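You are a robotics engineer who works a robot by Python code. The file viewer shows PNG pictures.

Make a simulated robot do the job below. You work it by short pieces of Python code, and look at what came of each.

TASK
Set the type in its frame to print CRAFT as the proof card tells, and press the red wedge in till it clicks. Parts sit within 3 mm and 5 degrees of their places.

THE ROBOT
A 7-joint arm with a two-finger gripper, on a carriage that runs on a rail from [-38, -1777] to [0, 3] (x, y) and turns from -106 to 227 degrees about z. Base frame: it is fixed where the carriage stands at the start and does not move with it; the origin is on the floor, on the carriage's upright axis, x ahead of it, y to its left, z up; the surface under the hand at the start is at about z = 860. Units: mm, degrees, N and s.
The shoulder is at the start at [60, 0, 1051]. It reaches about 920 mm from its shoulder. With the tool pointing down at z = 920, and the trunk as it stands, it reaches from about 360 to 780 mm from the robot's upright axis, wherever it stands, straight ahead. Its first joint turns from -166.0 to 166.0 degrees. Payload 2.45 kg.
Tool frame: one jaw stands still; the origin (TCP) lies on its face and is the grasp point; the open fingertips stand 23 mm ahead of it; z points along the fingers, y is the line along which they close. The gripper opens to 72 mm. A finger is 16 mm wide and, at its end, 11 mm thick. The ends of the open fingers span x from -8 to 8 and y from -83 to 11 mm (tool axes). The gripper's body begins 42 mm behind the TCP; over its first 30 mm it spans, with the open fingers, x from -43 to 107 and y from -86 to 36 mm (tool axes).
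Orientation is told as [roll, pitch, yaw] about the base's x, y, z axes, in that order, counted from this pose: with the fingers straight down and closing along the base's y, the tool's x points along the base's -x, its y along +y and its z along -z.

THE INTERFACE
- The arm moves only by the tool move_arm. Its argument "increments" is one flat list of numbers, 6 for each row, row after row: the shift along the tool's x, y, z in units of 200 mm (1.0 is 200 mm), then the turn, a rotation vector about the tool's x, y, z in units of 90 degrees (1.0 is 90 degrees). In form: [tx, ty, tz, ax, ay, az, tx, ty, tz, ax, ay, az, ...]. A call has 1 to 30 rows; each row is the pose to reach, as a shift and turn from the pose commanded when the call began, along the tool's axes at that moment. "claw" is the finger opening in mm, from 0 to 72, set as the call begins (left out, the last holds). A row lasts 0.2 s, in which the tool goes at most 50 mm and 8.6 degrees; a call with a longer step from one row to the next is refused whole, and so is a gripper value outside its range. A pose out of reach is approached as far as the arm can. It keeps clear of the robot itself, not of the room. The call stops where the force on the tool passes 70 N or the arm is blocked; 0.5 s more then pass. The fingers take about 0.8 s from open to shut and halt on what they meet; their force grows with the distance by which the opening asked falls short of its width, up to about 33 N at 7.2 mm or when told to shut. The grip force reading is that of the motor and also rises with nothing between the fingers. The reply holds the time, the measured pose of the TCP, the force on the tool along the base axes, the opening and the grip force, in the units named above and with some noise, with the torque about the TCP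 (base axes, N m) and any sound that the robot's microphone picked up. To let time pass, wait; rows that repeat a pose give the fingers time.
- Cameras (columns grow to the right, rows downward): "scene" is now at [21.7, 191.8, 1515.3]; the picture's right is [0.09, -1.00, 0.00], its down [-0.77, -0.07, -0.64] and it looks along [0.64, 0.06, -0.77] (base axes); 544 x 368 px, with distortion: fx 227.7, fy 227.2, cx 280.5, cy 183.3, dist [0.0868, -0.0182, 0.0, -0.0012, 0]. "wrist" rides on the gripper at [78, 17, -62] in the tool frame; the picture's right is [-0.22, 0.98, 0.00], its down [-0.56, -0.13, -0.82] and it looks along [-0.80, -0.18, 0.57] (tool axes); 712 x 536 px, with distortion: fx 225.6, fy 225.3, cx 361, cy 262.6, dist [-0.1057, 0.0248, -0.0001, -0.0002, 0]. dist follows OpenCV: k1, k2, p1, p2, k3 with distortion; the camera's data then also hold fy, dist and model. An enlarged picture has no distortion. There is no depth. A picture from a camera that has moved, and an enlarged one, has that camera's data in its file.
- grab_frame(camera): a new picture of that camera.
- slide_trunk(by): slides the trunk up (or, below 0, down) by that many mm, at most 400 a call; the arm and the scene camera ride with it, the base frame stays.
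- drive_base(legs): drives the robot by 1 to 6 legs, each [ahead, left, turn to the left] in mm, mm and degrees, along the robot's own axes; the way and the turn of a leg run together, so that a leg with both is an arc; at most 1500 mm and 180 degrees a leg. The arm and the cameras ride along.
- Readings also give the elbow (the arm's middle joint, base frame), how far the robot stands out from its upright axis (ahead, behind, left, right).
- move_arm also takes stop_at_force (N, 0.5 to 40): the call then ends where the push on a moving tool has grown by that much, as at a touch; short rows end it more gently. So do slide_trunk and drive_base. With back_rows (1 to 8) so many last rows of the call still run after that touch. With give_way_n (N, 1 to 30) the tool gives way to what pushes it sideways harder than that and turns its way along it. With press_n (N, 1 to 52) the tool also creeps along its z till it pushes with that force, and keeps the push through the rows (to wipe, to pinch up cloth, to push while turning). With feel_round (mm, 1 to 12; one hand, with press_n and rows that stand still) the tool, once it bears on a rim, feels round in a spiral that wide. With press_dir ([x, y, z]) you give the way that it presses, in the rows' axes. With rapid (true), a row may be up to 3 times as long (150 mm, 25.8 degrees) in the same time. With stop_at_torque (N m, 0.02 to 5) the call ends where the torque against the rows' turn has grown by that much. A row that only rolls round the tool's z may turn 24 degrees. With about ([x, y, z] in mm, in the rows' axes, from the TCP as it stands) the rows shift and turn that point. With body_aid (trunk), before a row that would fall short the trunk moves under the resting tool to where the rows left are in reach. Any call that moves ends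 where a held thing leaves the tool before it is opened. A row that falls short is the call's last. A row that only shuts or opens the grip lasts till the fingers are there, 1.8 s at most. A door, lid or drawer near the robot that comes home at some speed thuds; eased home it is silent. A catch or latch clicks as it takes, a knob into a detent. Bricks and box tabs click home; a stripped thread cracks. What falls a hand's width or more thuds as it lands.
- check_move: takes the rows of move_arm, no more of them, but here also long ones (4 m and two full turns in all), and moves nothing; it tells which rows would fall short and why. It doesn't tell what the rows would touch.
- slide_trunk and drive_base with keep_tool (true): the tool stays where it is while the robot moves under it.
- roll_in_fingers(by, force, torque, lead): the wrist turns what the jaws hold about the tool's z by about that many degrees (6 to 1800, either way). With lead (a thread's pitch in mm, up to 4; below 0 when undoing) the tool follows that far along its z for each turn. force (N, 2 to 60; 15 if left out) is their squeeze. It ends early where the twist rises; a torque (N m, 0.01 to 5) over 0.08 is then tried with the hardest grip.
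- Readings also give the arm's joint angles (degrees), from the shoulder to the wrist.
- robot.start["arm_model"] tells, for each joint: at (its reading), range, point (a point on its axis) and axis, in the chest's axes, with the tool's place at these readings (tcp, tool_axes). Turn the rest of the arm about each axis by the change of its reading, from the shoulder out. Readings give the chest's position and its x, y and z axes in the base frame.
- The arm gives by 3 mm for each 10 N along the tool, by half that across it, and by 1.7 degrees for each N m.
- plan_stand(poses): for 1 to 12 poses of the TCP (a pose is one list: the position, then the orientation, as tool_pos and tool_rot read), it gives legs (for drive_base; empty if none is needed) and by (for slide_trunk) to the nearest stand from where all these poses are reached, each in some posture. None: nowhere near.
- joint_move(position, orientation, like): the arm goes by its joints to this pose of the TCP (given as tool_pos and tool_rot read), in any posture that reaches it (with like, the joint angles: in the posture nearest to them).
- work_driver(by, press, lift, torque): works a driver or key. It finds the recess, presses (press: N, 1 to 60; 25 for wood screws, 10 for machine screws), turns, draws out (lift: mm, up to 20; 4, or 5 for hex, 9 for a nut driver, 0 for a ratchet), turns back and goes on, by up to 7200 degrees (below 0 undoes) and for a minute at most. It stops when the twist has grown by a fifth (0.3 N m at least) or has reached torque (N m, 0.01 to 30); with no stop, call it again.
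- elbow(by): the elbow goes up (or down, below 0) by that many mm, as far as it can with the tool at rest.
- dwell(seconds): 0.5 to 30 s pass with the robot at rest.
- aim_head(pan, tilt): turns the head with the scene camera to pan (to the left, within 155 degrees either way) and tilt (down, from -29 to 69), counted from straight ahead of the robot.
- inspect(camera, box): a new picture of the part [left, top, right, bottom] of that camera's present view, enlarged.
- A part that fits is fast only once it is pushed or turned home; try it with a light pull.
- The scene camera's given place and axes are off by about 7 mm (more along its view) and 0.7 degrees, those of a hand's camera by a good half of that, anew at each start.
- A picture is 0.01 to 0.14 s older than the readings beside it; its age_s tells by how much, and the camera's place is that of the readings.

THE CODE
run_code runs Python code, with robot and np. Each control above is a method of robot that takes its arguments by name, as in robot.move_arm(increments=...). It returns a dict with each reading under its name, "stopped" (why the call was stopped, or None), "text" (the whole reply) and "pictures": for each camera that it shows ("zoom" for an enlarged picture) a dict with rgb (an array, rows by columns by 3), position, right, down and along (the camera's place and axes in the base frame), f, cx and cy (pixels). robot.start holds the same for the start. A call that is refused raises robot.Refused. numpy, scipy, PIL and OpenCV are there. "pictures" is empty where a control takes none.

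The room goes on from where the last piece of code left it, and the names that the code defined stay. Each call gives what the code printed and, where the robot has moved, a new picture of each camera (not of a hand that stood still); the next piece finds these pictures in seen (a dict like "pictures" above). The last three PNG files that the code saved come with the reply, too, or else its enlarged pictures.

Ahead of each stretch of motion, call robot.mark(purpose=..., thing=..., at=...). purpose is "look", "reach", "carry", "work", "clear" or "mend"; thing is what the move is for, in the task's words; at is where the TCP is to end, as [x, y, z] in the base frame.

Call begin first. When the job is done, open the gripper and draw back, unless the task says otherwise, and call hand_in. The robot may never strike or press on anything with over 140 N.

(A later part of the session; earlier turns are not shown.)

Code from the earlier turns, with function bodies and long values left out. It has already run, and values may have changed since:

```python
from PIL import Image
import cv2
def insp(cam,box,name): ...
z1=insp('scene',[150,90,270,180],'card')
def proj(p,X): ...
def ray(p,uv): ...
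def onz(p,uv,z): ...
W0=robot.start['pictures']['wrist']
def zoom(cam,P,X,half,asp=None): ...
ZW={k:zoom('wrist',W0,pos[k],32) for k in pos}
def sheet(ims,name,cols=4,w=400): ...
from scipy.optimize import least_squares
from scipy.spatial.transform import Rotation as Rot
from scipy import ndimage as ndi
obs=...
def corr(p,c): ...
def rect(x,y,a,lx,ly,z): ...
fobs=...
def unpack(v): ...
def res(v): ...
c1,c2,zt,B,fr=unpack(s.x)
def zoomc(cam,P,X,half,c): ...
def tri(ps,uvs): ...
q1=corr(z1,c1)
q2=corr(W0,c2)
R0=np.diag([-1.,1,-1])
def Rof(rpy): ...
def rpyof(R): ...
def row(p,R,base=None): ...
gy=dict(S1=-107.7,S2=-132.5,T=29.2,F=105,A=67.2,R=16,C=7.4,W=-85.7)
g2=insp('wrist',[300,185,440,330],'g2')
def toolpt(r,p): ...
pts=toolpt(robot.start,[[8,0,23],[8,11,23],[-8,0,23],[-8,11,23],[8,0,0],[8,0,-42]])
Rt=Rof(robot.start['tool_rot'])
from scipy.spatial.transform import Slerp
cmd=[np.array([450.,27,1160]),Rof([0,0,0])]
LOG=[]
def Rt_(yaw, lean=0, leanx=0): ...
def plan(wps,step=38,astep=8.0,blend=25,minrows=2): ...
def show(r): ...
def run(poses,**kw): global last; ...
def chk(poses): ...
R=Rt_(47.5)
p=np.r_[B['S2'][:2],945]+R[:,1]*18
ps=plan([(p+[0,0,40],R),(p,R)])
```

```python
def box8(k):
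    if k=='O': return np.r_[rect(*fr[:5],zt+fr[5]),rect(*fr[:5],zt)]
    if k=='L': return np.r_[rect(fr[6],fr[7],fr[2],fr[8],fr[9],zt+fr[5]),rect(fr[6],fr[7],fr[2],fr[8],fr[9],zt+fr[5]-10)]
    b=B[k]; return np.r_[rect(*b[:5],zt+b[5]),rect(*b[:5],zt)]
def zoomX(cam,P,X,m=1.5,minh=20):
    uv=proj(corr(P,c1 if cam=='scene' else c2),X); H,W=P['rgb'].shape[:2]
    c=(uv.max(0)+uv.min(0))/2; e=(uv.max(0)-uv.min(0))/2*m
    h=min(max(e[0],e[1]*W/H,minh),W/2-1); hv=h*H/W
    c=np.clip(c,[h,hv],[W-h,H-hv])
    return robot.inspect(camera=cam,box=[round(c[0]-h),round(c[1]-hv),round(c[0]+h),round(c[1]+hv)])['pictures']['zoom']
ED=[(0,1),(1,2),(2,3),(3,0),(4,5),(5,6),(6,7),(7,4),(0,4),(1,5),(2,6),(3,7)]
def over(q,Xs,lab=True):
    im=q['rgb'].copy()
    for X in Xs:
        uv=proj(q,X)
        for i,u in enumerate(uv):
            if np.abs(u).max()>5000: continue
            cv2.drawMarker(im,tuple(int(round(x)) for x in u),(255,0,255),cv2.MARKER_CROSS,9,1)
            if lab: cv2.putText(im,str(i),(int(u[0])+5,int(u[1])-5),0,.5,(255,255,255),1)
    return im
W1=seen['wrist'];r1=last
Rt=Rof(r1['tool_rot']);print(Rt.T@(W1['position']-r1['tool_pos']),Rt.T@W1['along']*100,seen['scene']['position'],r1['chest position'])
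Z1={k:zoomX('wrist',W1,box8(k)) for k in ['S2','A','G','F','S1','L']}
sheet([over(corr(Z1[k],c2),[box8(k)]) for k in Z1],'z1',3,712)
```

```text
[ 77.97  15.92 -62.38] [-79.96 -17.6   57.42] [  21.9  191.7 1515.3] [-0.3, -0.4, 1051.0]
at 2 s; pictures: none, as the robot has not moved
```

View /workdir/runs/start0/z1.png

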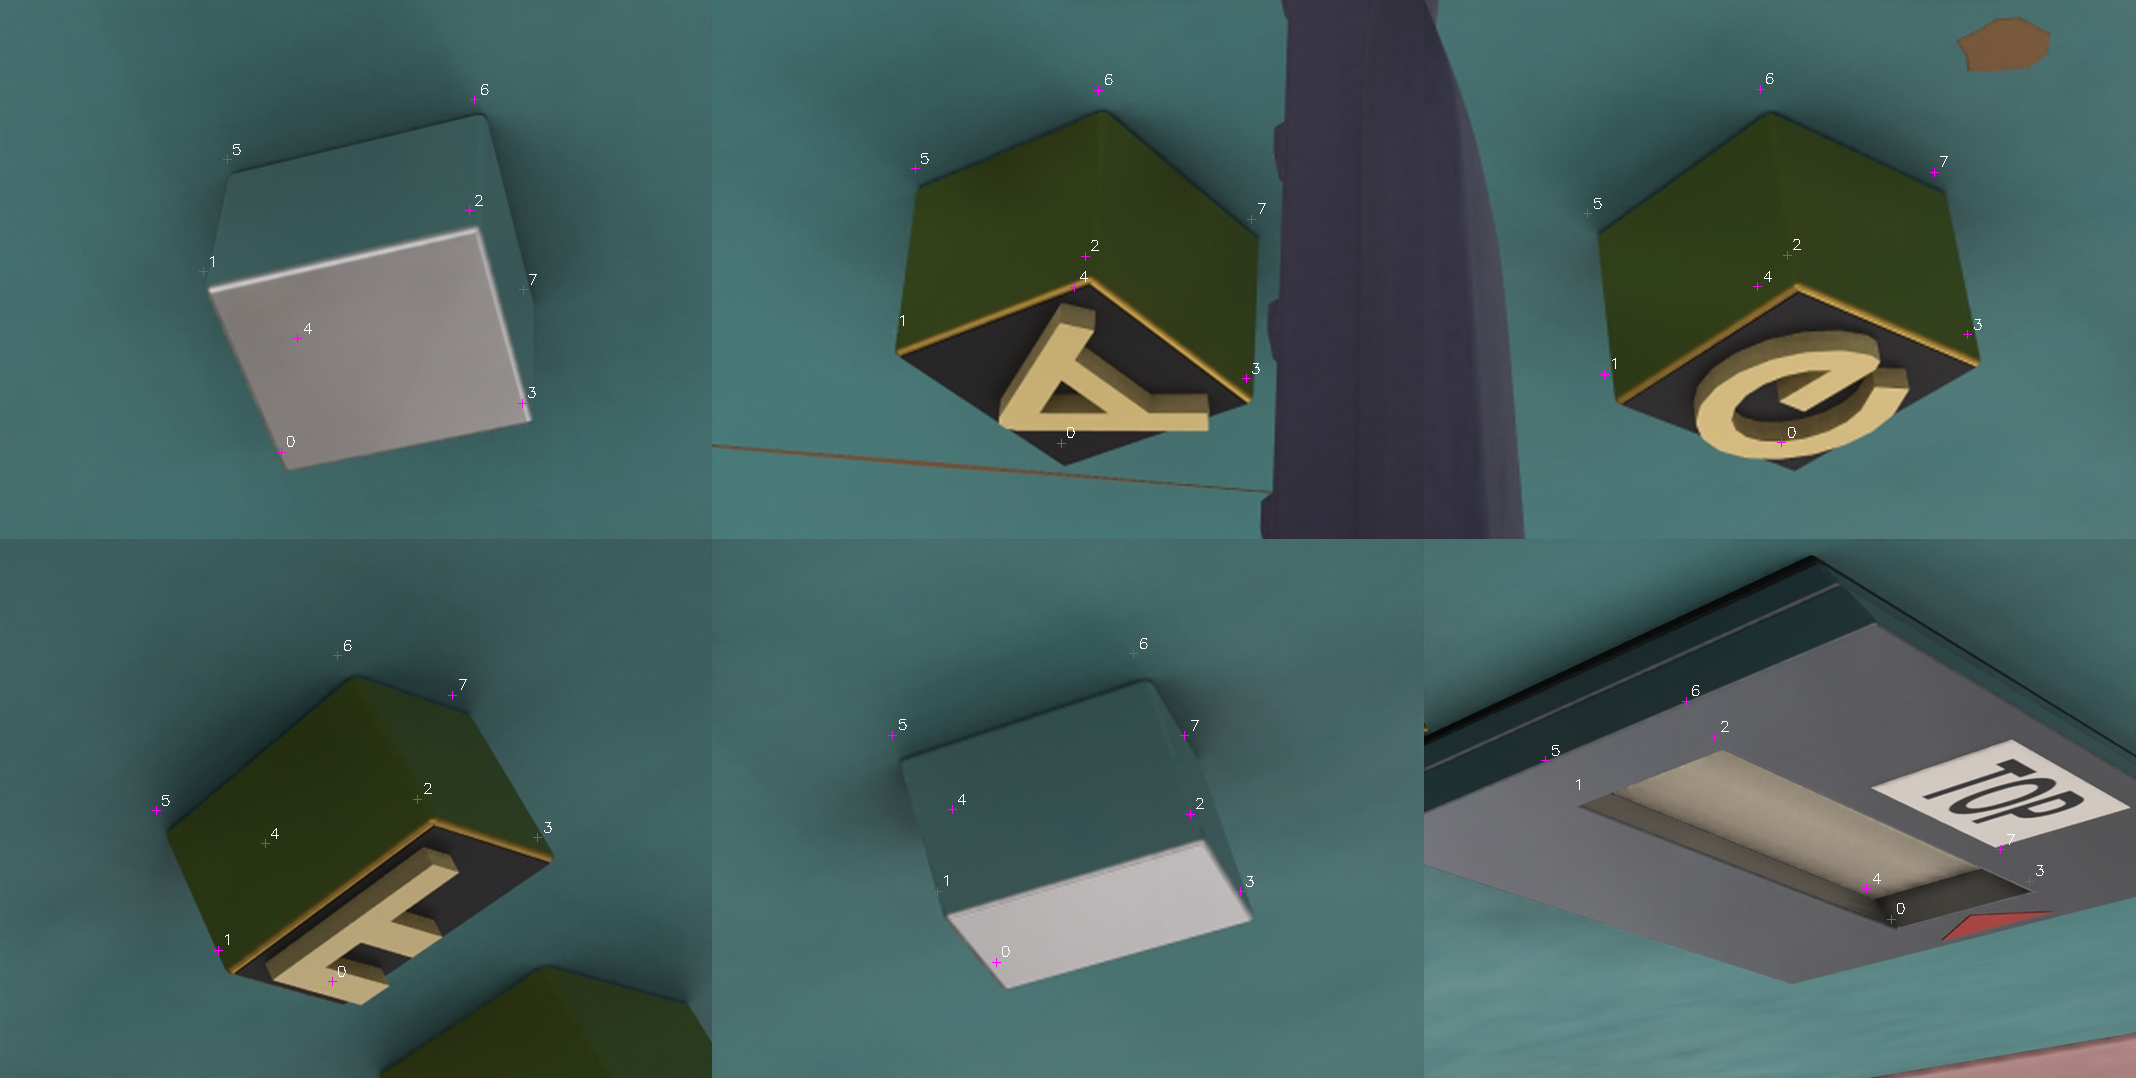

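```python
OBS=[] # (cam, view id, picture, key, corner, uv, sigma)
for cam,p,k,uv in obs:
    for j,i in enumerate([0,1,2,3,7,6]):
        OBS.append((cam,0,p,k,i,uv[j],1.5 if not(k=='W' and j>3) else 12))
for cam,p,t,i,uv in fobs: OBS.append((cam,0,p,'L' if t=='s' else 'O',i+4*(t=='b'),np.array(uv,float),1.2))
def addobs(view,p,k,d,off=(0,0),sig=1.7,cam='wrist',sc=1):
    for i,uv in d.items(): OBS.append((cam,view,p,k,i,(np.array(uv,float)-off)*sc,sig))
addobs(1,Z1['S2'],'S2',{0:(287,471),1:(207,290),2:(479,228),3:(532,421),5:(231,173),6:(485,112)})
addobs(1,Z1['A'],'A',{0:(1064,466),1:(895,355),2:(1090,281),3:(1252,403),5:(919,186),6:(1104,108),7:(1259,236)},(712,0))
addobs(1,Z1['G'],'G',{0:(1795,471),1:(1616,404),2:(1798,287),3:(1981,365),5:(1597,233),6:(1771,109),7:(1946,191)},(1424,0))
addobs(1,Z1['F'],'F',{1:(229,974),2:(433,822),3:(555,860),5:(166,830),6:(354,673),7:(469,712)},(0,539))
addobs(1,Z1['S1'],'S1',{0:(1007,989),1:(946,916),2:(1204,840),3:(1254,918),5:(900,760),6:(1148,677)},(712,539))
addobs(1,Z1['L'],'L',{0:(1897,930),1:(1577,806),2:(1722,750),3:(2034,892)},(1424,539))
addobs(1,Z1['L'],'O',{0:(1793,984),2:(1876,623),6:(1812,555)},(1424,539))
VP={}
def BA(prn=True):
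    global c1,c2,zt,B,fr,VP,sol
    ks=list(B); views=sorted({o[1] for o in OBS if o[0]=='wrist'})
    G={}
    for o in OBS: G.setdefault((id(o[2]),o[3]),[]).append(o)
    G=[(g[0][0],g[0][1],{k:v for k,v in g[0][2].items() if k!='rgb'},g[0][3],[o[4] for o in g],np.array([o[5] for o in g]),np.array([o[6] for o in g])[:,None]) for g in G.values()]
    nb=13+6*len(ks)
    def setv(v):
        global c1,c2,zt,B,fr,VP
        c1,c2,zt=v[:6],v[6:12],v[12];B={k:v[13+6*i:19+6*i] for i,k in enumerate(ks)};fr=v[nb:nb+10]
        VP={w:v[nb+10+6*i:nb+16+6*i] for i,w in enumerate(views)}
    v0=np.r_[c1,c2,zt,np.concatenate([B[k] for k in ks]),fr,np.concatenate([VP.get(w,np.zeros(6)) for w in views])]
    def f(v):
        setv(v); r=[c1/[5,5,8,.5,.5,.5],c2/[3,3,4,.35,.35,.35],[(zt-860)/5],(v-v0)*1e-3]+[VP[w]/[.3,.3,.3,.06,.06,.06] for w in views]
        for cam,w,p,k,idx,uv,sg in G:
            q=corr(p,c1 if cam=='scene' else c2+VP[w])
            r.append(((proj(q,box8(k)[idx])-uv)/sg).ravel())
        return np.concatenate(r)
    sol=least_squares(f,v0,loss='soft_l1',max_nfev=25); setv(sol.x)
    sd=np.sqrt(np.diag(np.linalg.inv(sol.jac.T@sol.jac)))
    print('rms',np.sqrt(np.mean(sol.fun**2)),'c1',c1,'c2',c2,'sd',sd[6:13],'zt',zt,'\nframe',fr,sd[nb:nb+10])
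    if prn:
        for k in B: print(k,B[k])
        for w in VP: print(w,VP[w])
BA()
print(proj(corr(g2,c2),pts))
```

```text
rms 0.7283077403031584 c1 [ 7.52 -3.08 10.72  0.41  0.1   0.08] c2 [ 2.55  0.2  -2.   -0.5  -0.   -0.04] sd [1.1  2.27 1.85 0.09 0.23 0.17 2.79] zt 858.0305462240809 
frame [445.63 358.46   9.97  94.32 230.65  17.66 445.86 358.61  27.11 172.18] [1.69 1.15 0.29 0.37 0.74 0.25 1.69 1.15 0.23 0.64]
W [753.   275.45   4.32  24.67  15.57  19.8 ]
C [768.76 101.4    7.52  22.52  24.97  20.7 ]
T [666.98 342.9   29.17  20.08  25.    20.72]
E [659.63 167.34  -3.47  24.82  17.91  20.62]
A [632.84  18.98 -22.8   24.65  26.83  20.89]
P [587.69 318.52   3.31  24.65  19.48  20.51]
G [583.07  93.88   0.65  25.46  24.89  20.85]
S1 [559.93 167.64 -17.53  24.78  19.43  19.22]
R [495.74 194.16  16.24  23.93  24.67  20.75]
F [487.19 121.9   15.16  24.6   16.37  20.95]
S2 [521.42 -38.87 -42.34  24.75  19.31  19.61]
0 [ 0.    0.03 -0.02 -0.   -0.02  0.04]
1 [ 0.02 -0.03  0.01 -0.    0.02 -0.05]
[[293.02  53.22]
 [374.84  38.63]
 [319.41 137.71]
 [392.84 126.09]
 [288.77 183.4 ]
 [277.01 542.92]]
at 2 s; pictures: none, as the robot has not moved
```

```python
g3=insp('wrist',[245,180,395,293],'g3')
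def camtool(P,r):
    R=Rof(r['tool_rot']);q=dict(P);q['position']=R.T@(P['position']-r['tool_pos'])
    for k in('right','down','along'):q[k]=R.T@P[k]
    return q
def fing(g): return np.array([[8,0,23],[8,-g,23],[-8,-g,23],[8,0,0],[8,-g,0],[-8,-g,0]],float)
a=over(corr(camtool(g3,r1),c2),[fing(39.9)])
q=corr(camtool(W0,robot.start),c2);q=dict(q);q['rgb']=cv2.resize(W0['rgb'][200:290,170:290],None,fx=6,fy=6,interpolation=cv2.INTER_CUBIC);q['f']*=6;q['fy']*=6;q['cx']=(q['cx']-170)*6+2.5;q['cy']=(q['cy']-200)*6+2.5
b=over(q,[fing(72.2)]);W0f=q
g4=zoomX('scene',seen['scene'],np.r_[box8('S2'),toolpt(r1,fing(40))])
sheet([a,b,over(corr(g4,c1),[toolpt(r1,fing(40))])],'fg',3,712)
```

```text
at 2 s; pictures: g3.png
```

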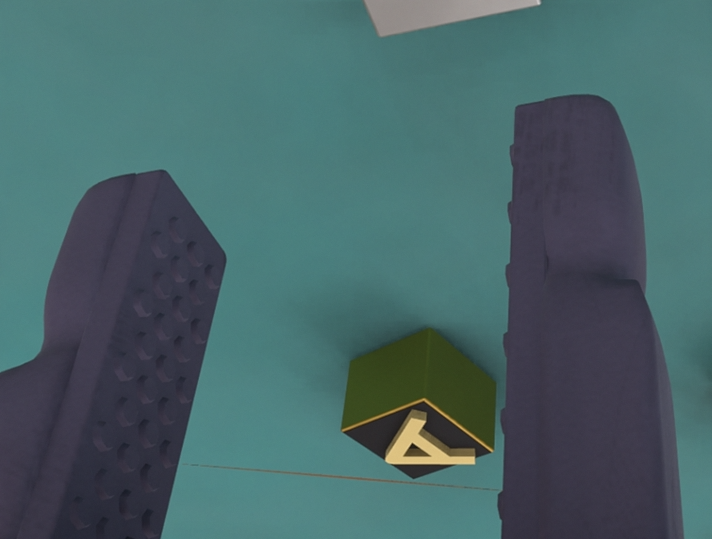

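View /workdir/runs/start0/fg.png

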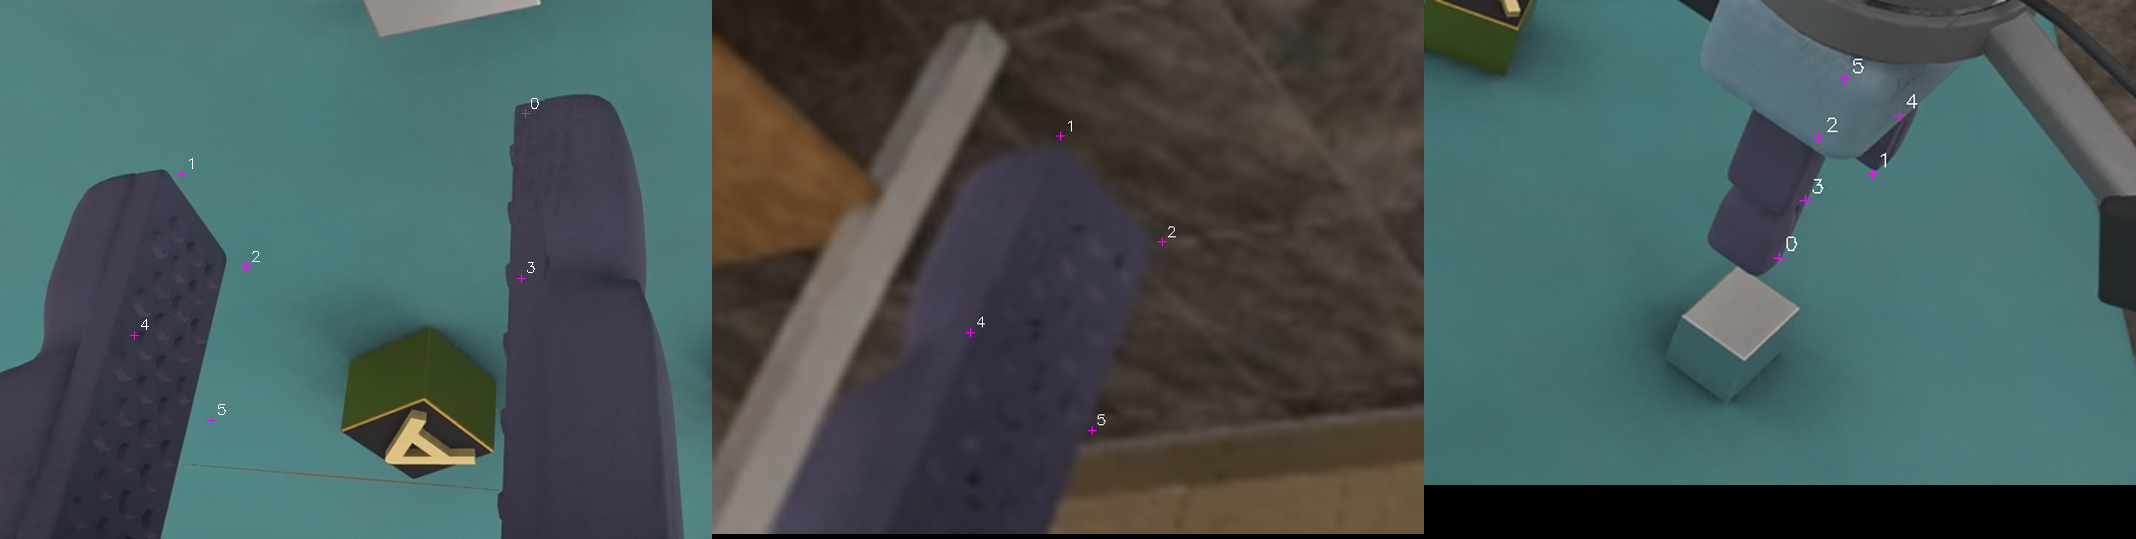

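```python
def Rcam(P):
    u,_,vt=np.linalg.svd(np.stack([P['right'],P['down'],P['along']],1));return u@vt
RCT=Rot.from_matrix([Rof(r_['tool_rot']).T@Rcam(P_) for r_,P_ in((robot.start,W0),(r1,W1))]).mean().as_matrix()
def intool(P,t=None):
    q=dict(P);q['position']=PCT if t is None else t;q['right'],q['down'],q['along']=RCT.T;return corr(q,c2)
def fitfing():
    global PCT
    def f(v):
        t=v[:3];d=v[3];h=v[4]
        e1=proj(intool(g3,t),[[h,d,23],[h,-39.9-d,23],[-h,-39.9-d,23]])-[(515,106),(165,168),(228,259)]
        e2=proj(intool(W0f,t),[[h,-72-d,23],[-h,-72-d,23]])-[(346,143),(438,238)]
        return np.r_[e1.ravel()/1.5,e2.ravel()/4,(t-[78,17,-62])/3,(d-.4)/.4,(h-7.7)/.4]
    s=least_squares(f,[78,17,-62,.4,7.7]);PCT=s.x[:3];print(s.x,s.fun)
fitfing()
def truepose(P):
    R=Rcam(P)@RCT.T;return P['position']-R@PCT,R
for P_ in (W0,W1):
    p_,R_=truepose(P_);print(p_,rpyof(R_))
```

```text
[ 76.23  17.07 -62.15   0.29   7.55] [ 0.02 -0.17 -0.35 -0.13 -0.14 -1.43 -0.06  1.19  1.31  2.65 -0.59  0.02 -0.05 -0.26 -0.38]
[ 449.95   26.42 1159.98] [ 0.03 -0.03 -0.04]
[509.86 -30.99 945.16] [ 0.17 -0.27 47.24]
at 2 s; pictures: none, as the robot has not moved
```

```python
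def aim(p,R,P):
    # command that brings the camera-derived tool pose to (p,R)
    pt,Rt=truepose(P)
    return cmd[0]+(np.array(p)-pt), R@Rt.T@cmd[1]
def gpose(c,yaw,lean=0,leanx=0,clear=2,tip=11.7,half=12.35,z0=None):
    R=Rt_(yaw,lean,leanx); y=Rof([0,0,yaw])[:,1]
    return np.r_[c[:2],(zt if z0 is None else z0)+tip]+y*(half+clear)-R[:,2]*23,R
p,R=aim(*gpose(B['S2'],B['S2'][2]+90),W1)
R=Rt_(47.8)
ps=plan([(p,R)],step=30);print(len(ps))
r=run(ps)
def look():
    P=robot.grab_frame(camera='wrist')['pictures']['wrist'];p_,R_=truepose(P);print('derived',p_,rpyof(R_));return P
W2=look();r2=last
Z2={'S2':zoomX('wrist',W2,box8('S2'),1.7)}
Image.fromarray(over(corr(Z2['S2'],c2),[box8('S2')])).save('z2.png')
```

```text
4
t 3.5 pos [512.4, -24.8, 891.6] rot [0.2, -0.3, 47.8] F [-0.2, 1.0, 0.6] T [-0.01, 0.04, -0.03] gap 39.9 0.1 stop None | cmd [509.93 -26.36 892.57] [ 0.   0.  47.8] q [-6.7, 38.3, -13.1, 116.9, 10.8, 31.0, -76.2]
    ["joints allow a turn about the tool's z of: [360.0, -160.0]"]
derived [510.94 -26.72 892.15] [ 0.04 -0.31 47.8 ]
at 3 s; pictures: scene, wrist, z2.png
```

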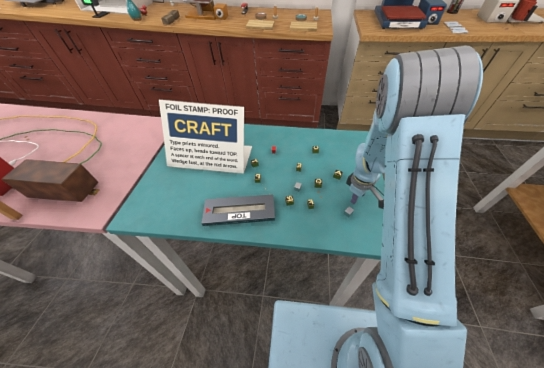

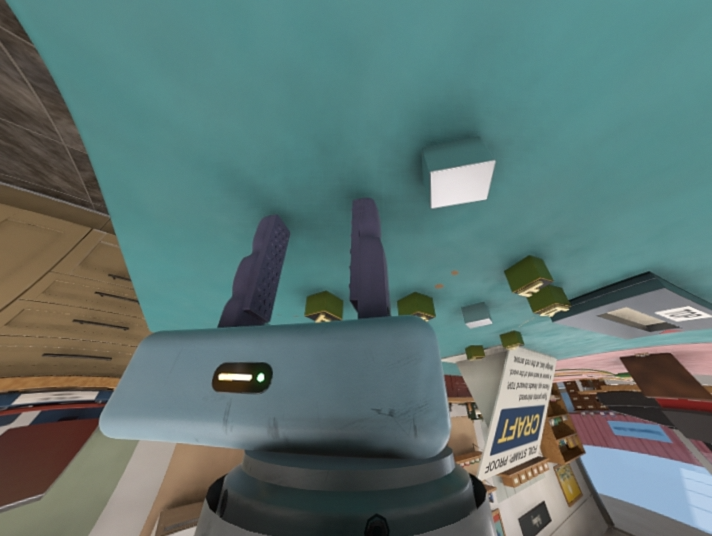

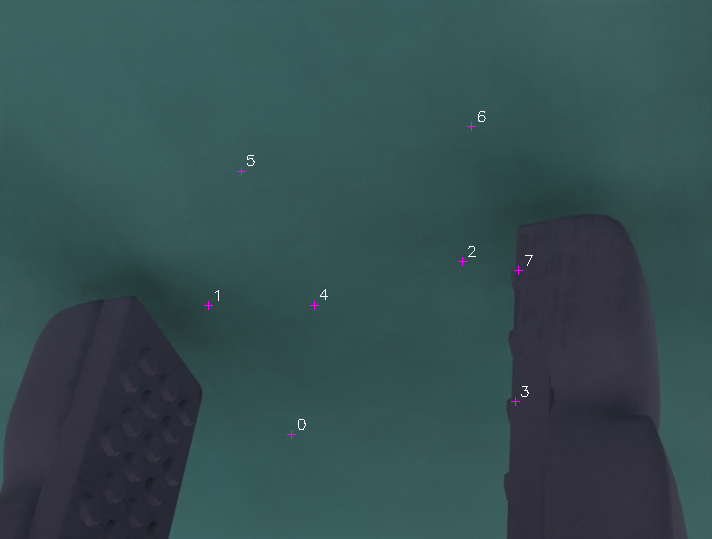

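```python
import time
print(r2['text'])
for nm,rr in(('r1',r1),('r2',r2)):
    for c,P_ in rr['pictures'].items():
        if c=='wrist':
            p_,R_=truepose(P_);print(nm,p_,rpyof(R_),rr['tool_pos'],P_['age_s'])
for i in range(3):
    time.sleep(.3);W2=look()
print(onz(corr(W2,c2),[(430,171),(495,161),(488,198),(431,209)],zt+19.5))
Z2={'S2':robot.inspect(camera='wrist',box=[385,115,535,228])['pictures']['zoom']}
zs=robot.inspect(camera='scene',box=[325,190,375,224])['pictures']['zoom']
sheet([Z2['S2']['rgb'],zs['rgb']],'z2',2,712)
print(r1['pictures'].keys())
```

```text
clock: 3.5
tool_pos: [512.4, -24.8, 891.6]
tool_rot: [0.2, -0.3, 47.8]
force: [-0.2, 1.0, 0.6]
ft_torque: [-0.01, 0.04, -0.03]
finger_gap: 39.9
grip_force: 0.1
joint angles: [-6.7, 38.3, -13.1, 116.9, 10.8, 31.0, -76.2]
elbow: [339.6, 25.6, 1345.4]
joints allow a turn about the tool's z of: [360.0, -160.0]
trunk travel left (down, up): [-534.0, 56.0]
robot x, y, heading: [1.1, 1.7, 0.2]
stands out: [584.0, 228.0, 229.0, 1989.0]
chest position: [-0.4, -0.4, 1051.0]
chest axes: [[1.0, 0.0, 0.0], [0.0, 1.0, 0.0], [0.0, 0.0, 1.0]]
head pan, tilt: [5.1, 50.2]
derived [510.94 -26.72 892.15] [ 0.04 -0.31 47.8 ]
derived [510.94 -26.72 892.15] [ 0.04 -0.31 47.8 ]
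derived [510.94 -26.72 892.15] [ 0.04 -0.31 47.8 ]
[[469.91 -19.46 877.53]
 [451.54  -2.8  877.53]
 [463.13  11.88 877.53]
 [483.02  -3.74 877.53]]
dict_keys([])
at 3 s; pictures: z2.png
```

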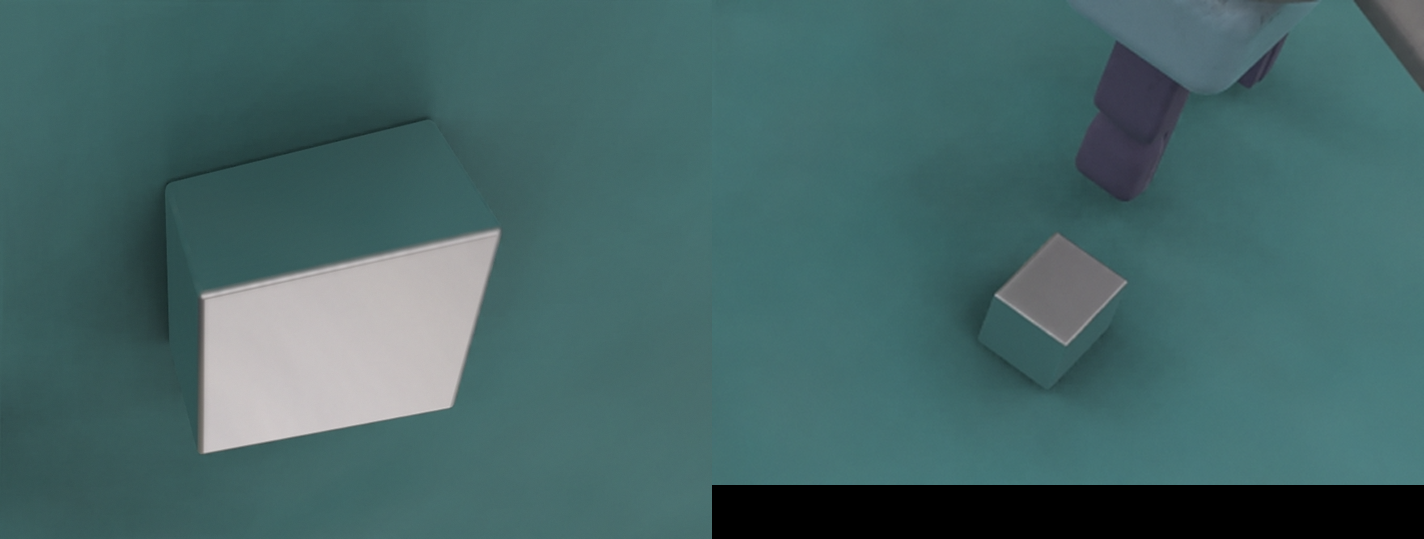

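View /workdir/runs/start0/z2.png

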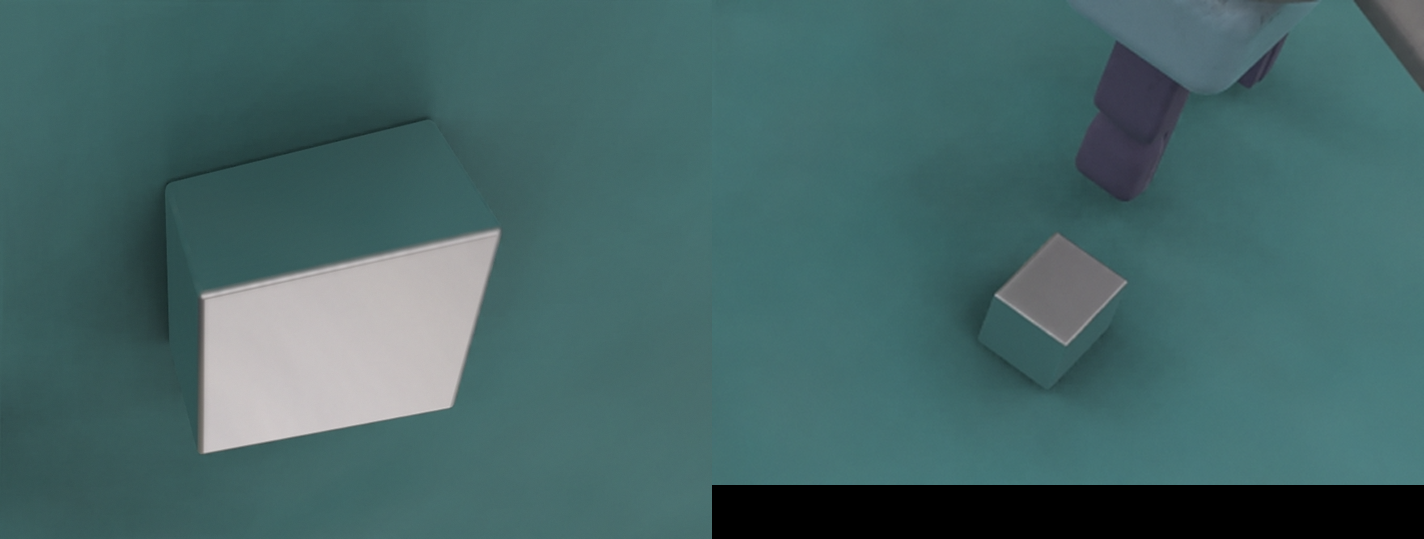

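```python
for p_,R_ in ps: print(p_,rpyof(R_))
B['S2b']=np.array([466.9,-3.5,-40,24.7,19.3,19.6])
addobs(2,Z2['S2'],'S2b',{0:(200,455),1:(201,294),2:(501,229),3:(453,407),5:(166,184),6:(432,119)})
addobs(0,zs,'S2b',{0:(1057,233),1:(1128,282),2:(1067,346),3:(994,295),6:(1047,389),7:(978,338)},(712,0),cam='scene',sc=544/712)
for k in ['A','G','F','S1','L']: Z2[k]=zoomX('wrist',W2,box8(k))
BA(False);print(B['S2'],B['S2b'])
def rectify(p,k,m=3,s=16,c=None,z=None):
    b=B[k];X=rect(b[0],b[1],b[2],b[3]+2*m,b[4]+2*m,zt+b[5] if z is None else z);uv=proj(corr(p,c2 if c is None else c),X)
    w,h=int((b[3]+2*m)*s),int((b[4]+2*m)*s)
    H=cv2.getPerspectiveTransform(uv.astype('f4'),np.array([[w,0],[w,h],[0,h],[0,0]],'f4'))
    return cv2.warpPerspective(p['rgb'],H,(w,h),flags=cv2.INTER_CUBIC)
def enh(im):
    g=im.astype(float).mean(2);g=ndi.gaussian_filter(g,2)-ndi.median_filter(g[::3,::3],15).repeat(3,0).repeat(3,1)[:g.shape[0],:g.shape[1]]
    return np.repeat(np.clip(128+g*25,0,255).astype('u1')[...,None],3,2)
ims=[rectify(ZW['S2'],'S2'),rectify(Z1['S2'],'S2'),rectify(Z2['S2'],'S2b')]
sheet(ims+[enh(i) for i in ims],'cmp',3,500)
sheet([over(corr(Z2[k],c2),[box8(k)]) for k in ['A','G','F','S1','L']],'z2b',3,712)
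```

```text
[509.16 -27.82 935.29] [ 0.    0.   47.56]
[509.51 -27.16 915.87] [ 0.    0.   47.67]
[509.79 -26.63 900.34] [ 0.    0.   47.76]
[509.93 -26.36 892.57] [ 0.   0.  47.8]
rms 0.708639275968388 c1 [ 7.86 -2.71 11.1   0.42  0.1   0.07] c2 [ 2.33  0.05 -2.15 -0.51  0.   -0.05] sd [1.07 2.25 1.87 0.08 0.23 0.17 2.75] zt 858.3848566559267 
frame [445.23 357.94   9.98  94.2  230.39  17.68 445.45 358.09  27.08 172.01] [1.72 1.14 0.29 0.36 0.69 0.25 1.72 1.13 0.22 0.61]
[521.03 -38.92 -42.32  24.71  19.29  19.56] [467.26  -4.01 -40.16  24.89  19.58  19.06]
at 3 s; pictures: cmp.png
```

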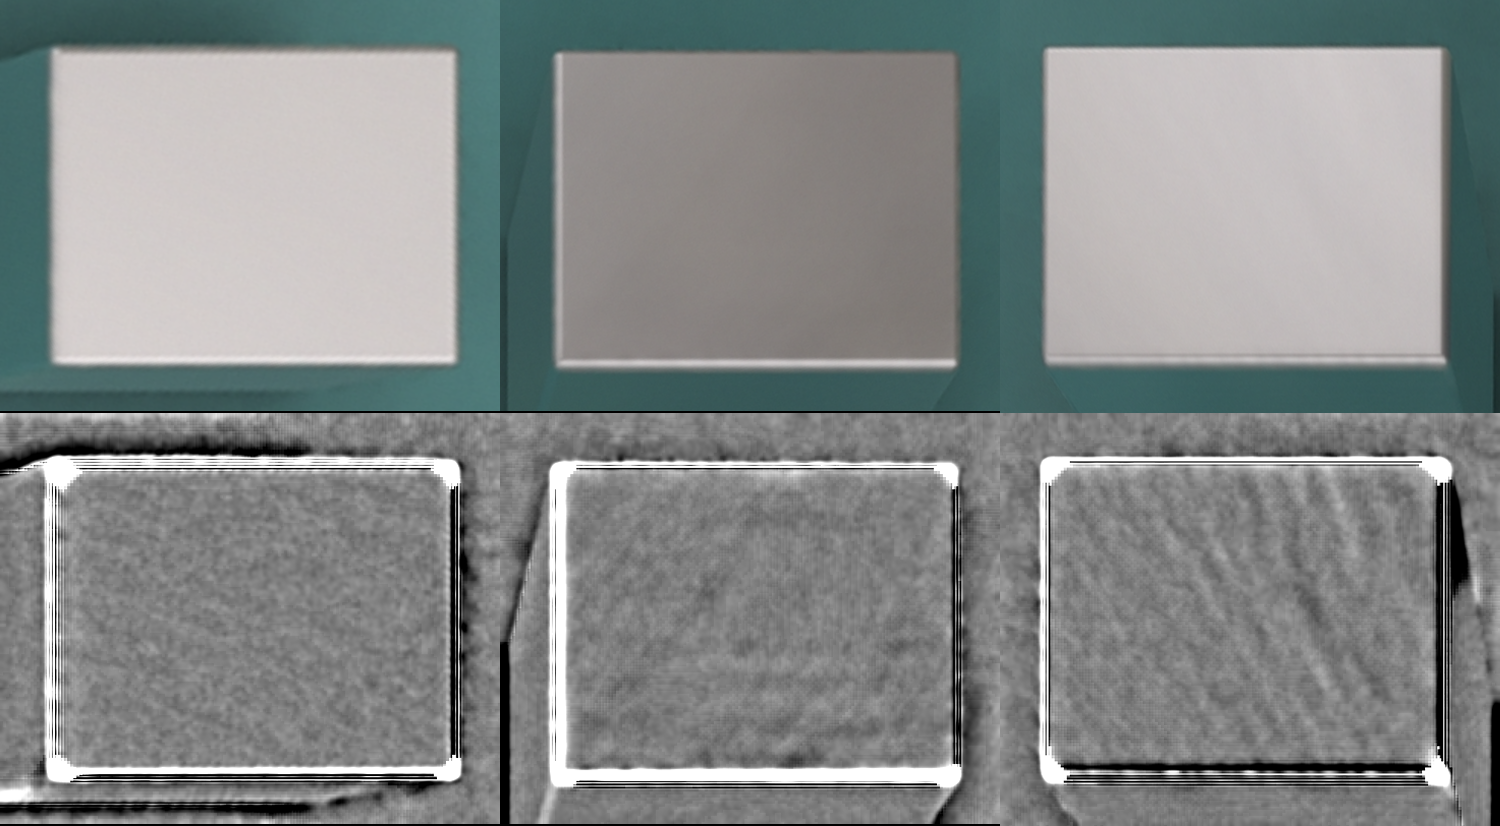

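View /workdir/runs/start0/z2b.png

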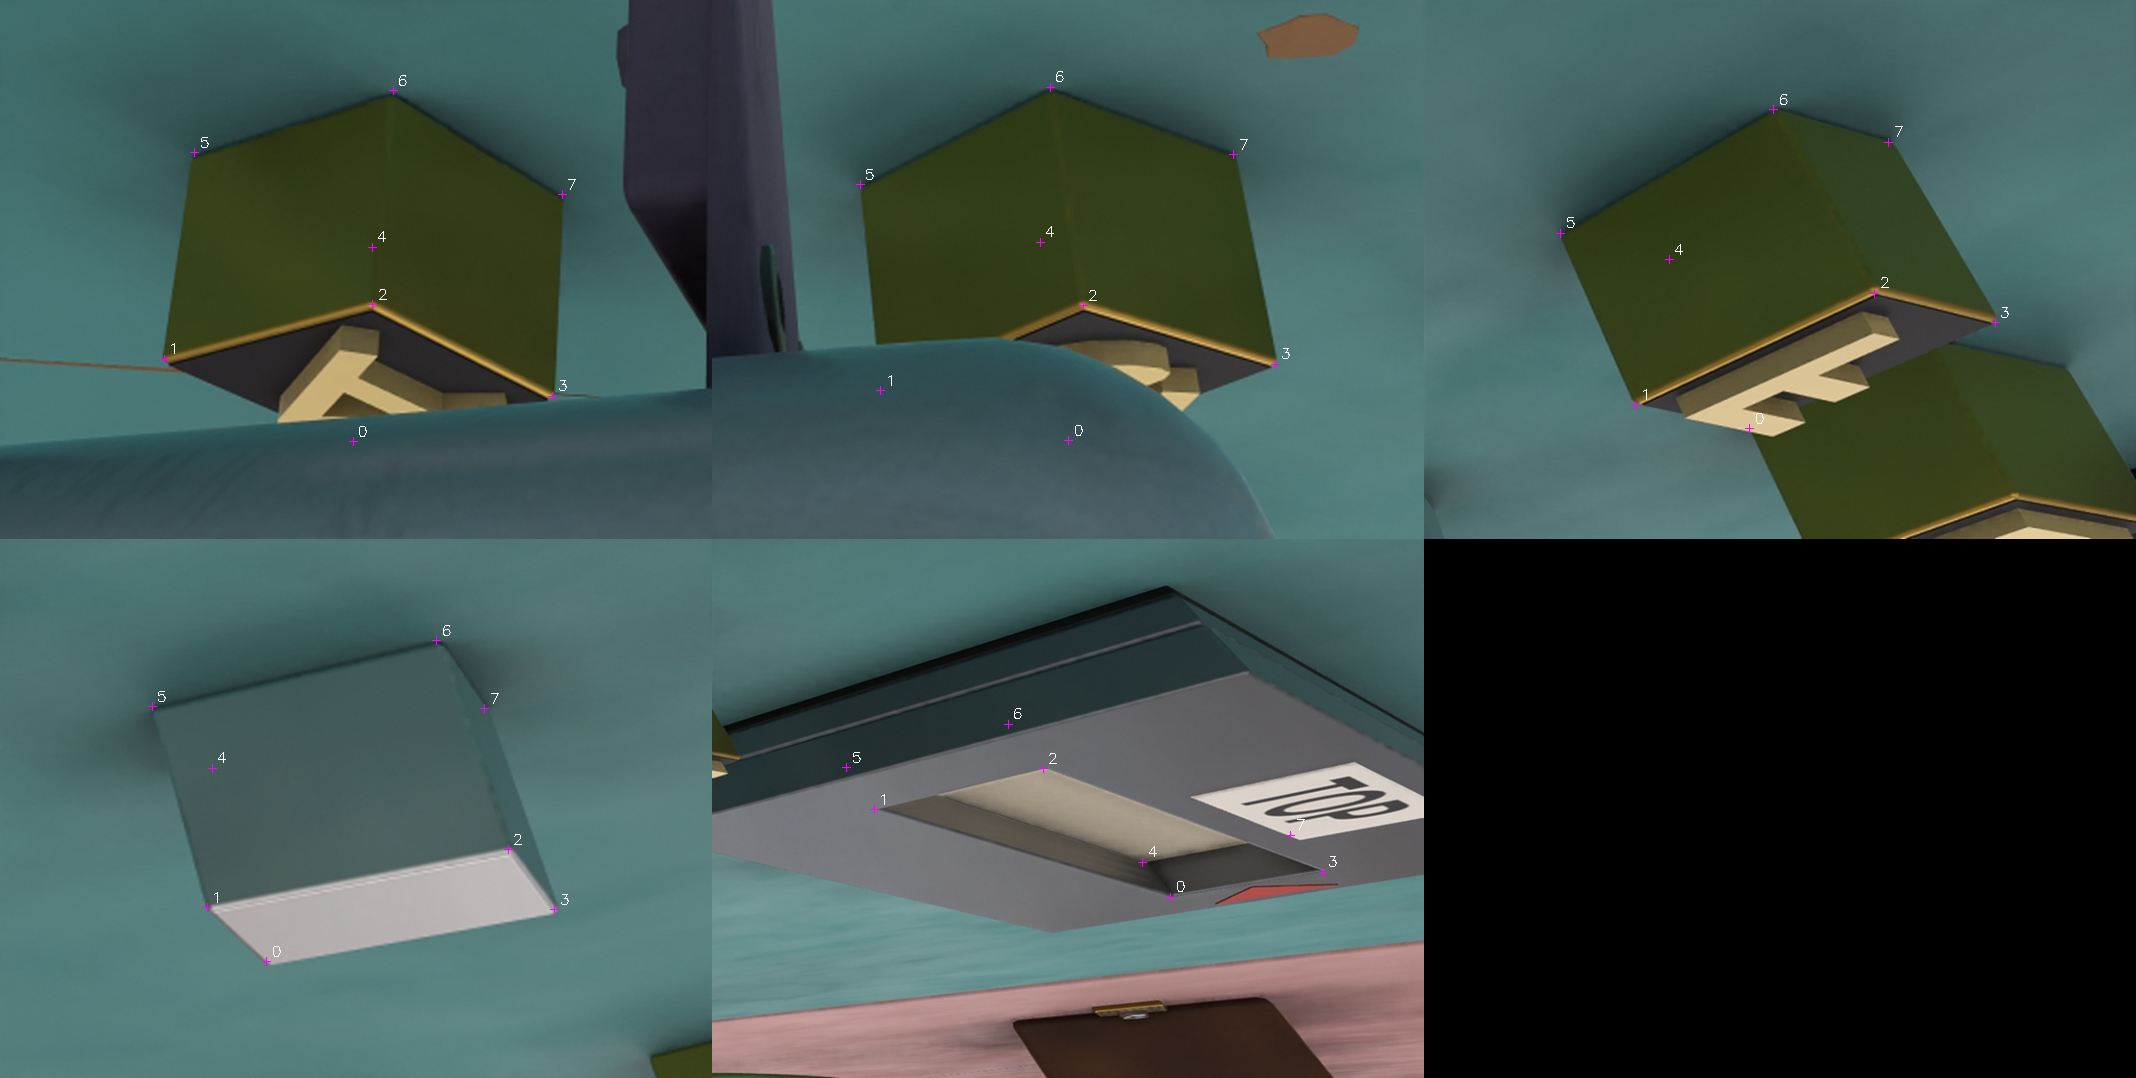

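```python
addobs(2,Z2['A'],'A',{1:(163,361),2:(373,306),3:(555,398),5:(194,155),6:(393,92),7:(563,197)})
addobs(2,Z2['G'],'G',{2:(1084,306),3:(1277,365),5:(860,185),6:(1050,89),7:(1235,155)},(712,0))
addobs(2,Z2['F'],'F',{1:(1636,406),2:(1875,291),3:(1997,323),5:(1560,233),6:(1774,107),7:(1890,140)},(1424,0))
addobs(2,Z2['S1'],'S1',{0:(269,966),1:(208,909),2:(511,851),3:(558,912),5:(152,708),6:(439,640)},(0,539))
addobs(2,Z2['L'],'L',{0:(1171,897),1:(875,809),2:(1045,768),3:(1324,871)},(712,539))
addobs(2,Z2['L'],'O',{0:(1053,933),2:(1250,672),6:(1166,585)},(712,539))
BA(False);fitfing()
p,R=gpose(B['S2b'],B['S2b'][2]+90,clear=6,tip=32)
p=p-[1,-.5,0]
ps=plan([(cmd[0]+[0,0,28],cmd[1]),(p+[0,0,8],R),(p,R)],step=26,blend=14)
print(len(ps));robot.mark(purpose='mend',thing='spacer',at=[float(p[0]),float(p[1]),893])
r=run(ps);W3=look()
def rel(k,P):
    p_,R_=truepose(P);X=(box8(k)-p_)@R_;print(k,'in tool: x',X[:4,0].min().round(1),X[:4,0].max().round(1),'y',X[:4,1].min().round(1),X[:4,1].max().round(1),'top z',X[:4,2].mean().round(1));return X
rel('S2b',W3)
Z3={'S2b':zoomX('wrist',W3,box8('S2b'),1.7)}
Image.fromarray(over(corr(Z3['S2b'],c2),[box8('S2b')])).save('z3.png')
```

```text
rms 0.6932080979874091 c1 [ 7.76 -2.79 11.29  0.43  0.09  0.07] c2 [ 2.38  0.22 -1.79 -0.48  0.02 -0.02] sd [1.04 2.25 1.78 0.07 0.23 0.17 2.74] zt 858.2134609203936 
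frame [445.44 358.15   9.97  94.26 230.46  17.7  445.78 358.31  27.13 171.98] [1.62 0.99 0.28 0.31 0.62 0.18 1.62 0.99 0.18 0.56]
[ 76.36  17.22 -62.32   0.29   7.54] [ 0.02 -0.23 -0.32 -0.1  -0.16 -1.42 -0.06  1.23  1.29  2.68 -0.55  0.07 -0.11 -0.27 -0.39]
6
t 5.0 pos [453.9, 9.1, 911.1] rot [0.0, -0.2, 49.7] F [-0.3, -0.4, 0.1] T [0.02, -0.02, 0.04] gap 39.9 0.1 stop None | cmd [452.38   8.7  913.21] [ 0.    0.   49.77] q [-11.4, 31.0, -12.6, 128.3, 11.4, 25.6, -72.2]
    ["joints allow a turn about the tool's z of: [360.0, -170.0]"]
derived [450.77   7.53 911.53] [-0.05 -0.25 49.66]
S2b in tool: x -11.9 7.7 y -32.3 -7.4 top z 34.1
at 5 s; pictures: scene, wrist, z3.png
```

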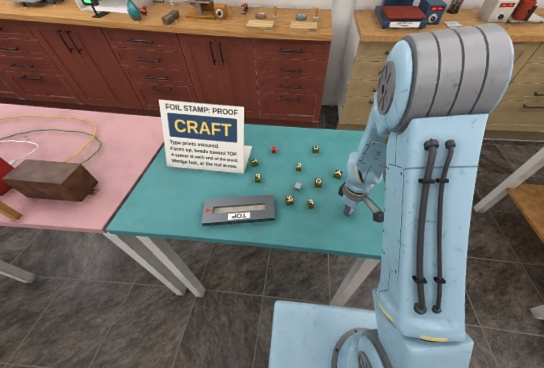

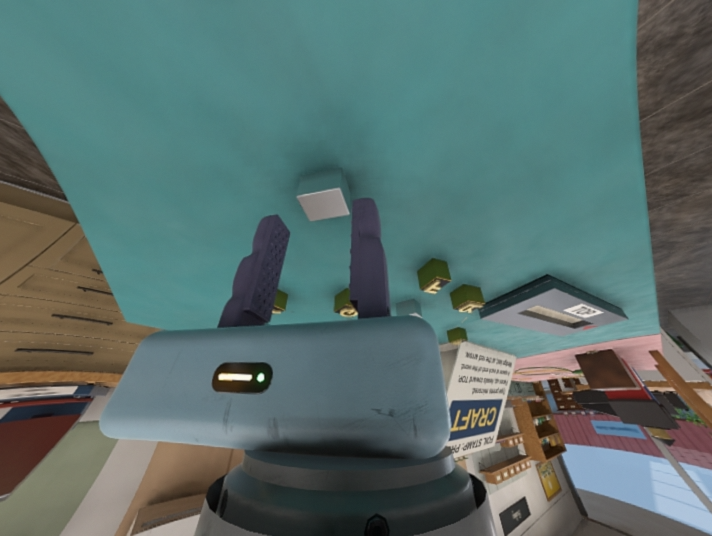

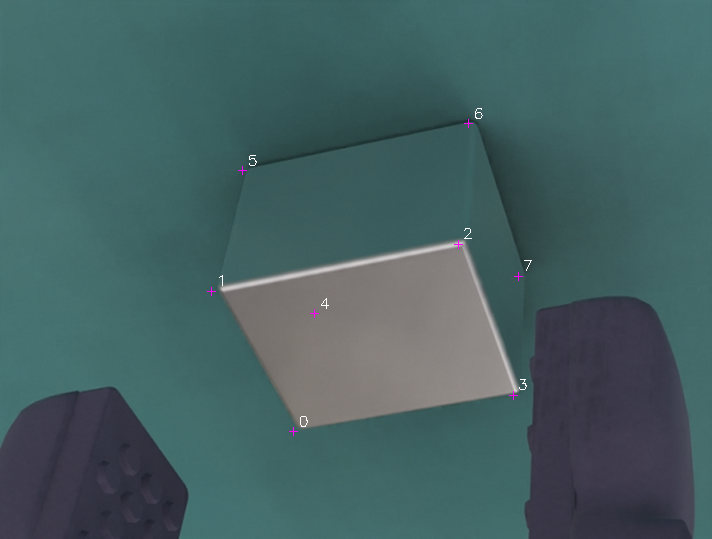

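```python
addobs(3,Z3['S2b'],'S2b',{0:(298,430),1:(219,290),2:(464,242),3:(519,393),5:(247,166),6:(475,119)})
BA(False);fitfing();rel('S2b',W3)
p,R=aim(*gpose(B['S2b'],B['S2b'][2]+90,clear=2.5),W3);R=cmd[1]
robot.mark(purpose='reach',thing='spacer',at=[*map(float,p)])
ps=plan([(p+[0,0,6]+R[:,1]*2,R),(p,R)],step=9,blend=4);print(len(ps))
r=run(ps);W4=look();rel('S2b',W4)
Z4={'S2b':zoomX('wrist',W4,box8('S2b'),1.7)}
Image.fromarray(over(corr(Z4['S2b'],c2),[box8('S2b')])).save('z4.png')
```

```text
rms 0.687041196748635 c1 [ 7.7  -2.56 10.52  0.43  0.1   0.07] c2 [ 2.17  0.11 -2.2  -0.48  0.   -0.02] sd [0.88 2.25 1.77 0.07 0.19 0.14 2.75] zt 858.1194687299352 
frame [445.13 358.19   9.97  94.35 230.63  17.71 445.47 358.34  27.16 172.11] [1.44 0.95 0.24 0.31 0.61 0.18 1.44 0.95 0.18 0.56]
[ 75.92  17.38 -62.19   0.3    7.54] [ 0.01 -0.23 -0.33 -0.1  -0.16 -1.42 -0.04  1.23  1.31  2.68 -0.69  0.13 -0.06 -0.25 -0.39]
S2b in tool: x -11.9 7.7 y -32.1 -7.2 top z 34.2
4
t 6.2 pos [457.2, 8.3, 895.5] rot [0.1, -0.2, 49.7] F [-0.8, -0.7, -0.3] T [0.0, -0.01, 0.01] gap 39.9 0.0 stop None | cmd [457.49   7.27 894.37] [ 0.    0.   49.77] q [-10.0, 33.6, -11.1, 127.6, 12.7, 23.4, -72.5]
    ["joints allow a turn about the tool's z of: [360.0, -170.0]"]
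derived [456.76   5.13 895.55] [ 0.1  -0.2  49.64]
S2b in tool: x -9.5 10.1 y -26.2 -1.3 top z 18.0
at 6 s; pictures: scene, wrist, z4.png
```

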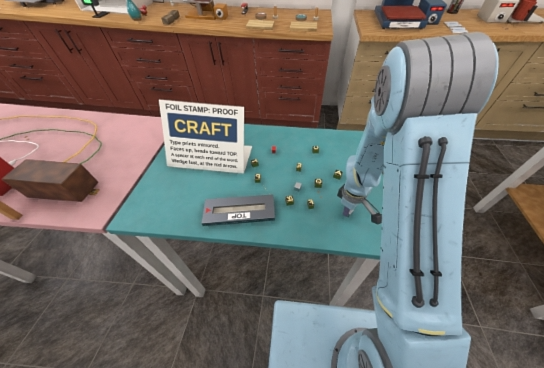

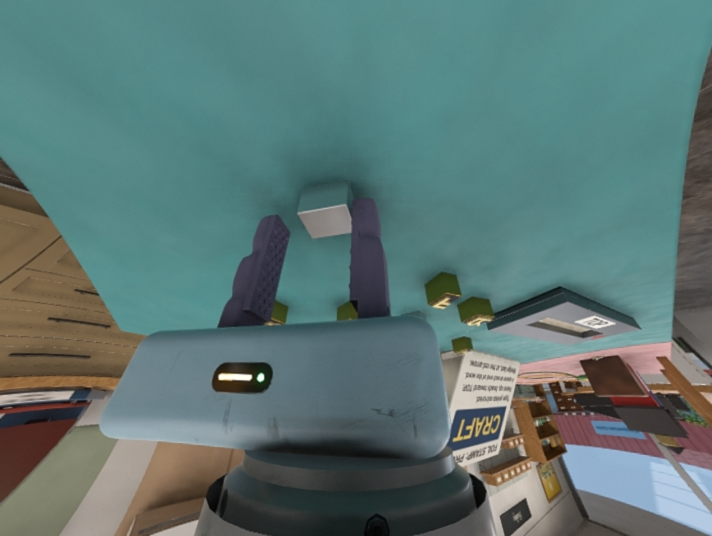

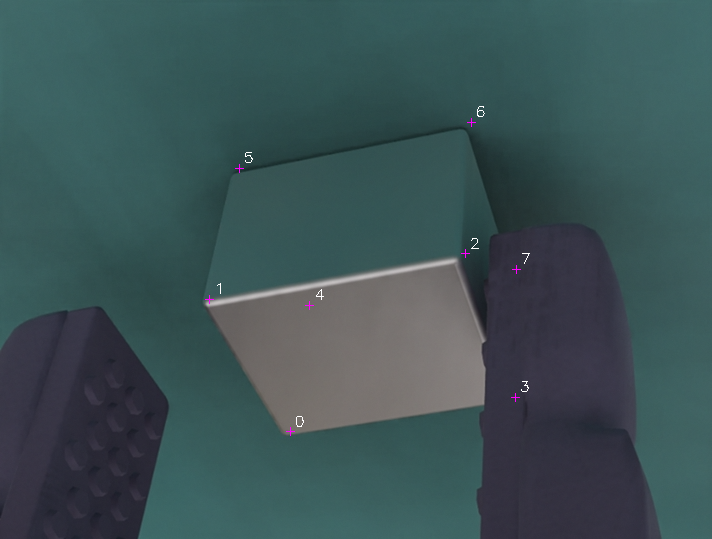

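```python
r=run([(cmd[0]-[0,0,2.6],cmd[1])])
r=run([(cmd[0],cmd[1])],claw=14)
W5=look();rel('S2b',W5)
Z5={'S2b':zoomX('wrist',W5,box8('S2b'),1.7)}
Image.fromarray(over(corr(Z5['S2b'],c2),[box8('S2b')])).save('z5.png')
```

```text
t 6.8 pos [457.5, 8.7, 891.6] rot [0.1, -0.2, 49.7] F [0.6, -0.2, -0.4] T [0.01, 0.0, -0.01] gap 39.9 0.1 stop None | cmd [457.49   7.27 891.77] [ 0.    0.   49.77] q [-9.8, 34.0, -10.9, 127.6, 13.0, 22.9, -72.5]
    ["joints allow a turn about the tool's z of: [360.0, -170.0]"]
t 7.5 pos [457.4, 8.7, 891.6] rot [0.0, -0.2, 49.7] F [-0.1, 0.1, 0.8] T [-0.02, -0.02, 0.02] gap 23.7 32.7 stop None | cmd [457.49   7.27 891.77] [ 0.    0.   49.77] q [-9.8, 34.0, -10.9, 127.6, 13.0, 22.9, -72.5]
    ['mean force: [0.08, 0.0, 0.08]', "joints allow a turn about the tool's z of: [360.0, -170.0]"]
derived [457.62   5.71 892.07] [ 0.01 -0.27 49.72]
S2b in tool: x -8.4 11.1 y -25.9 -1.0 top z 14.5
at 8 s; pictures: scene, wrist, z5.png
```

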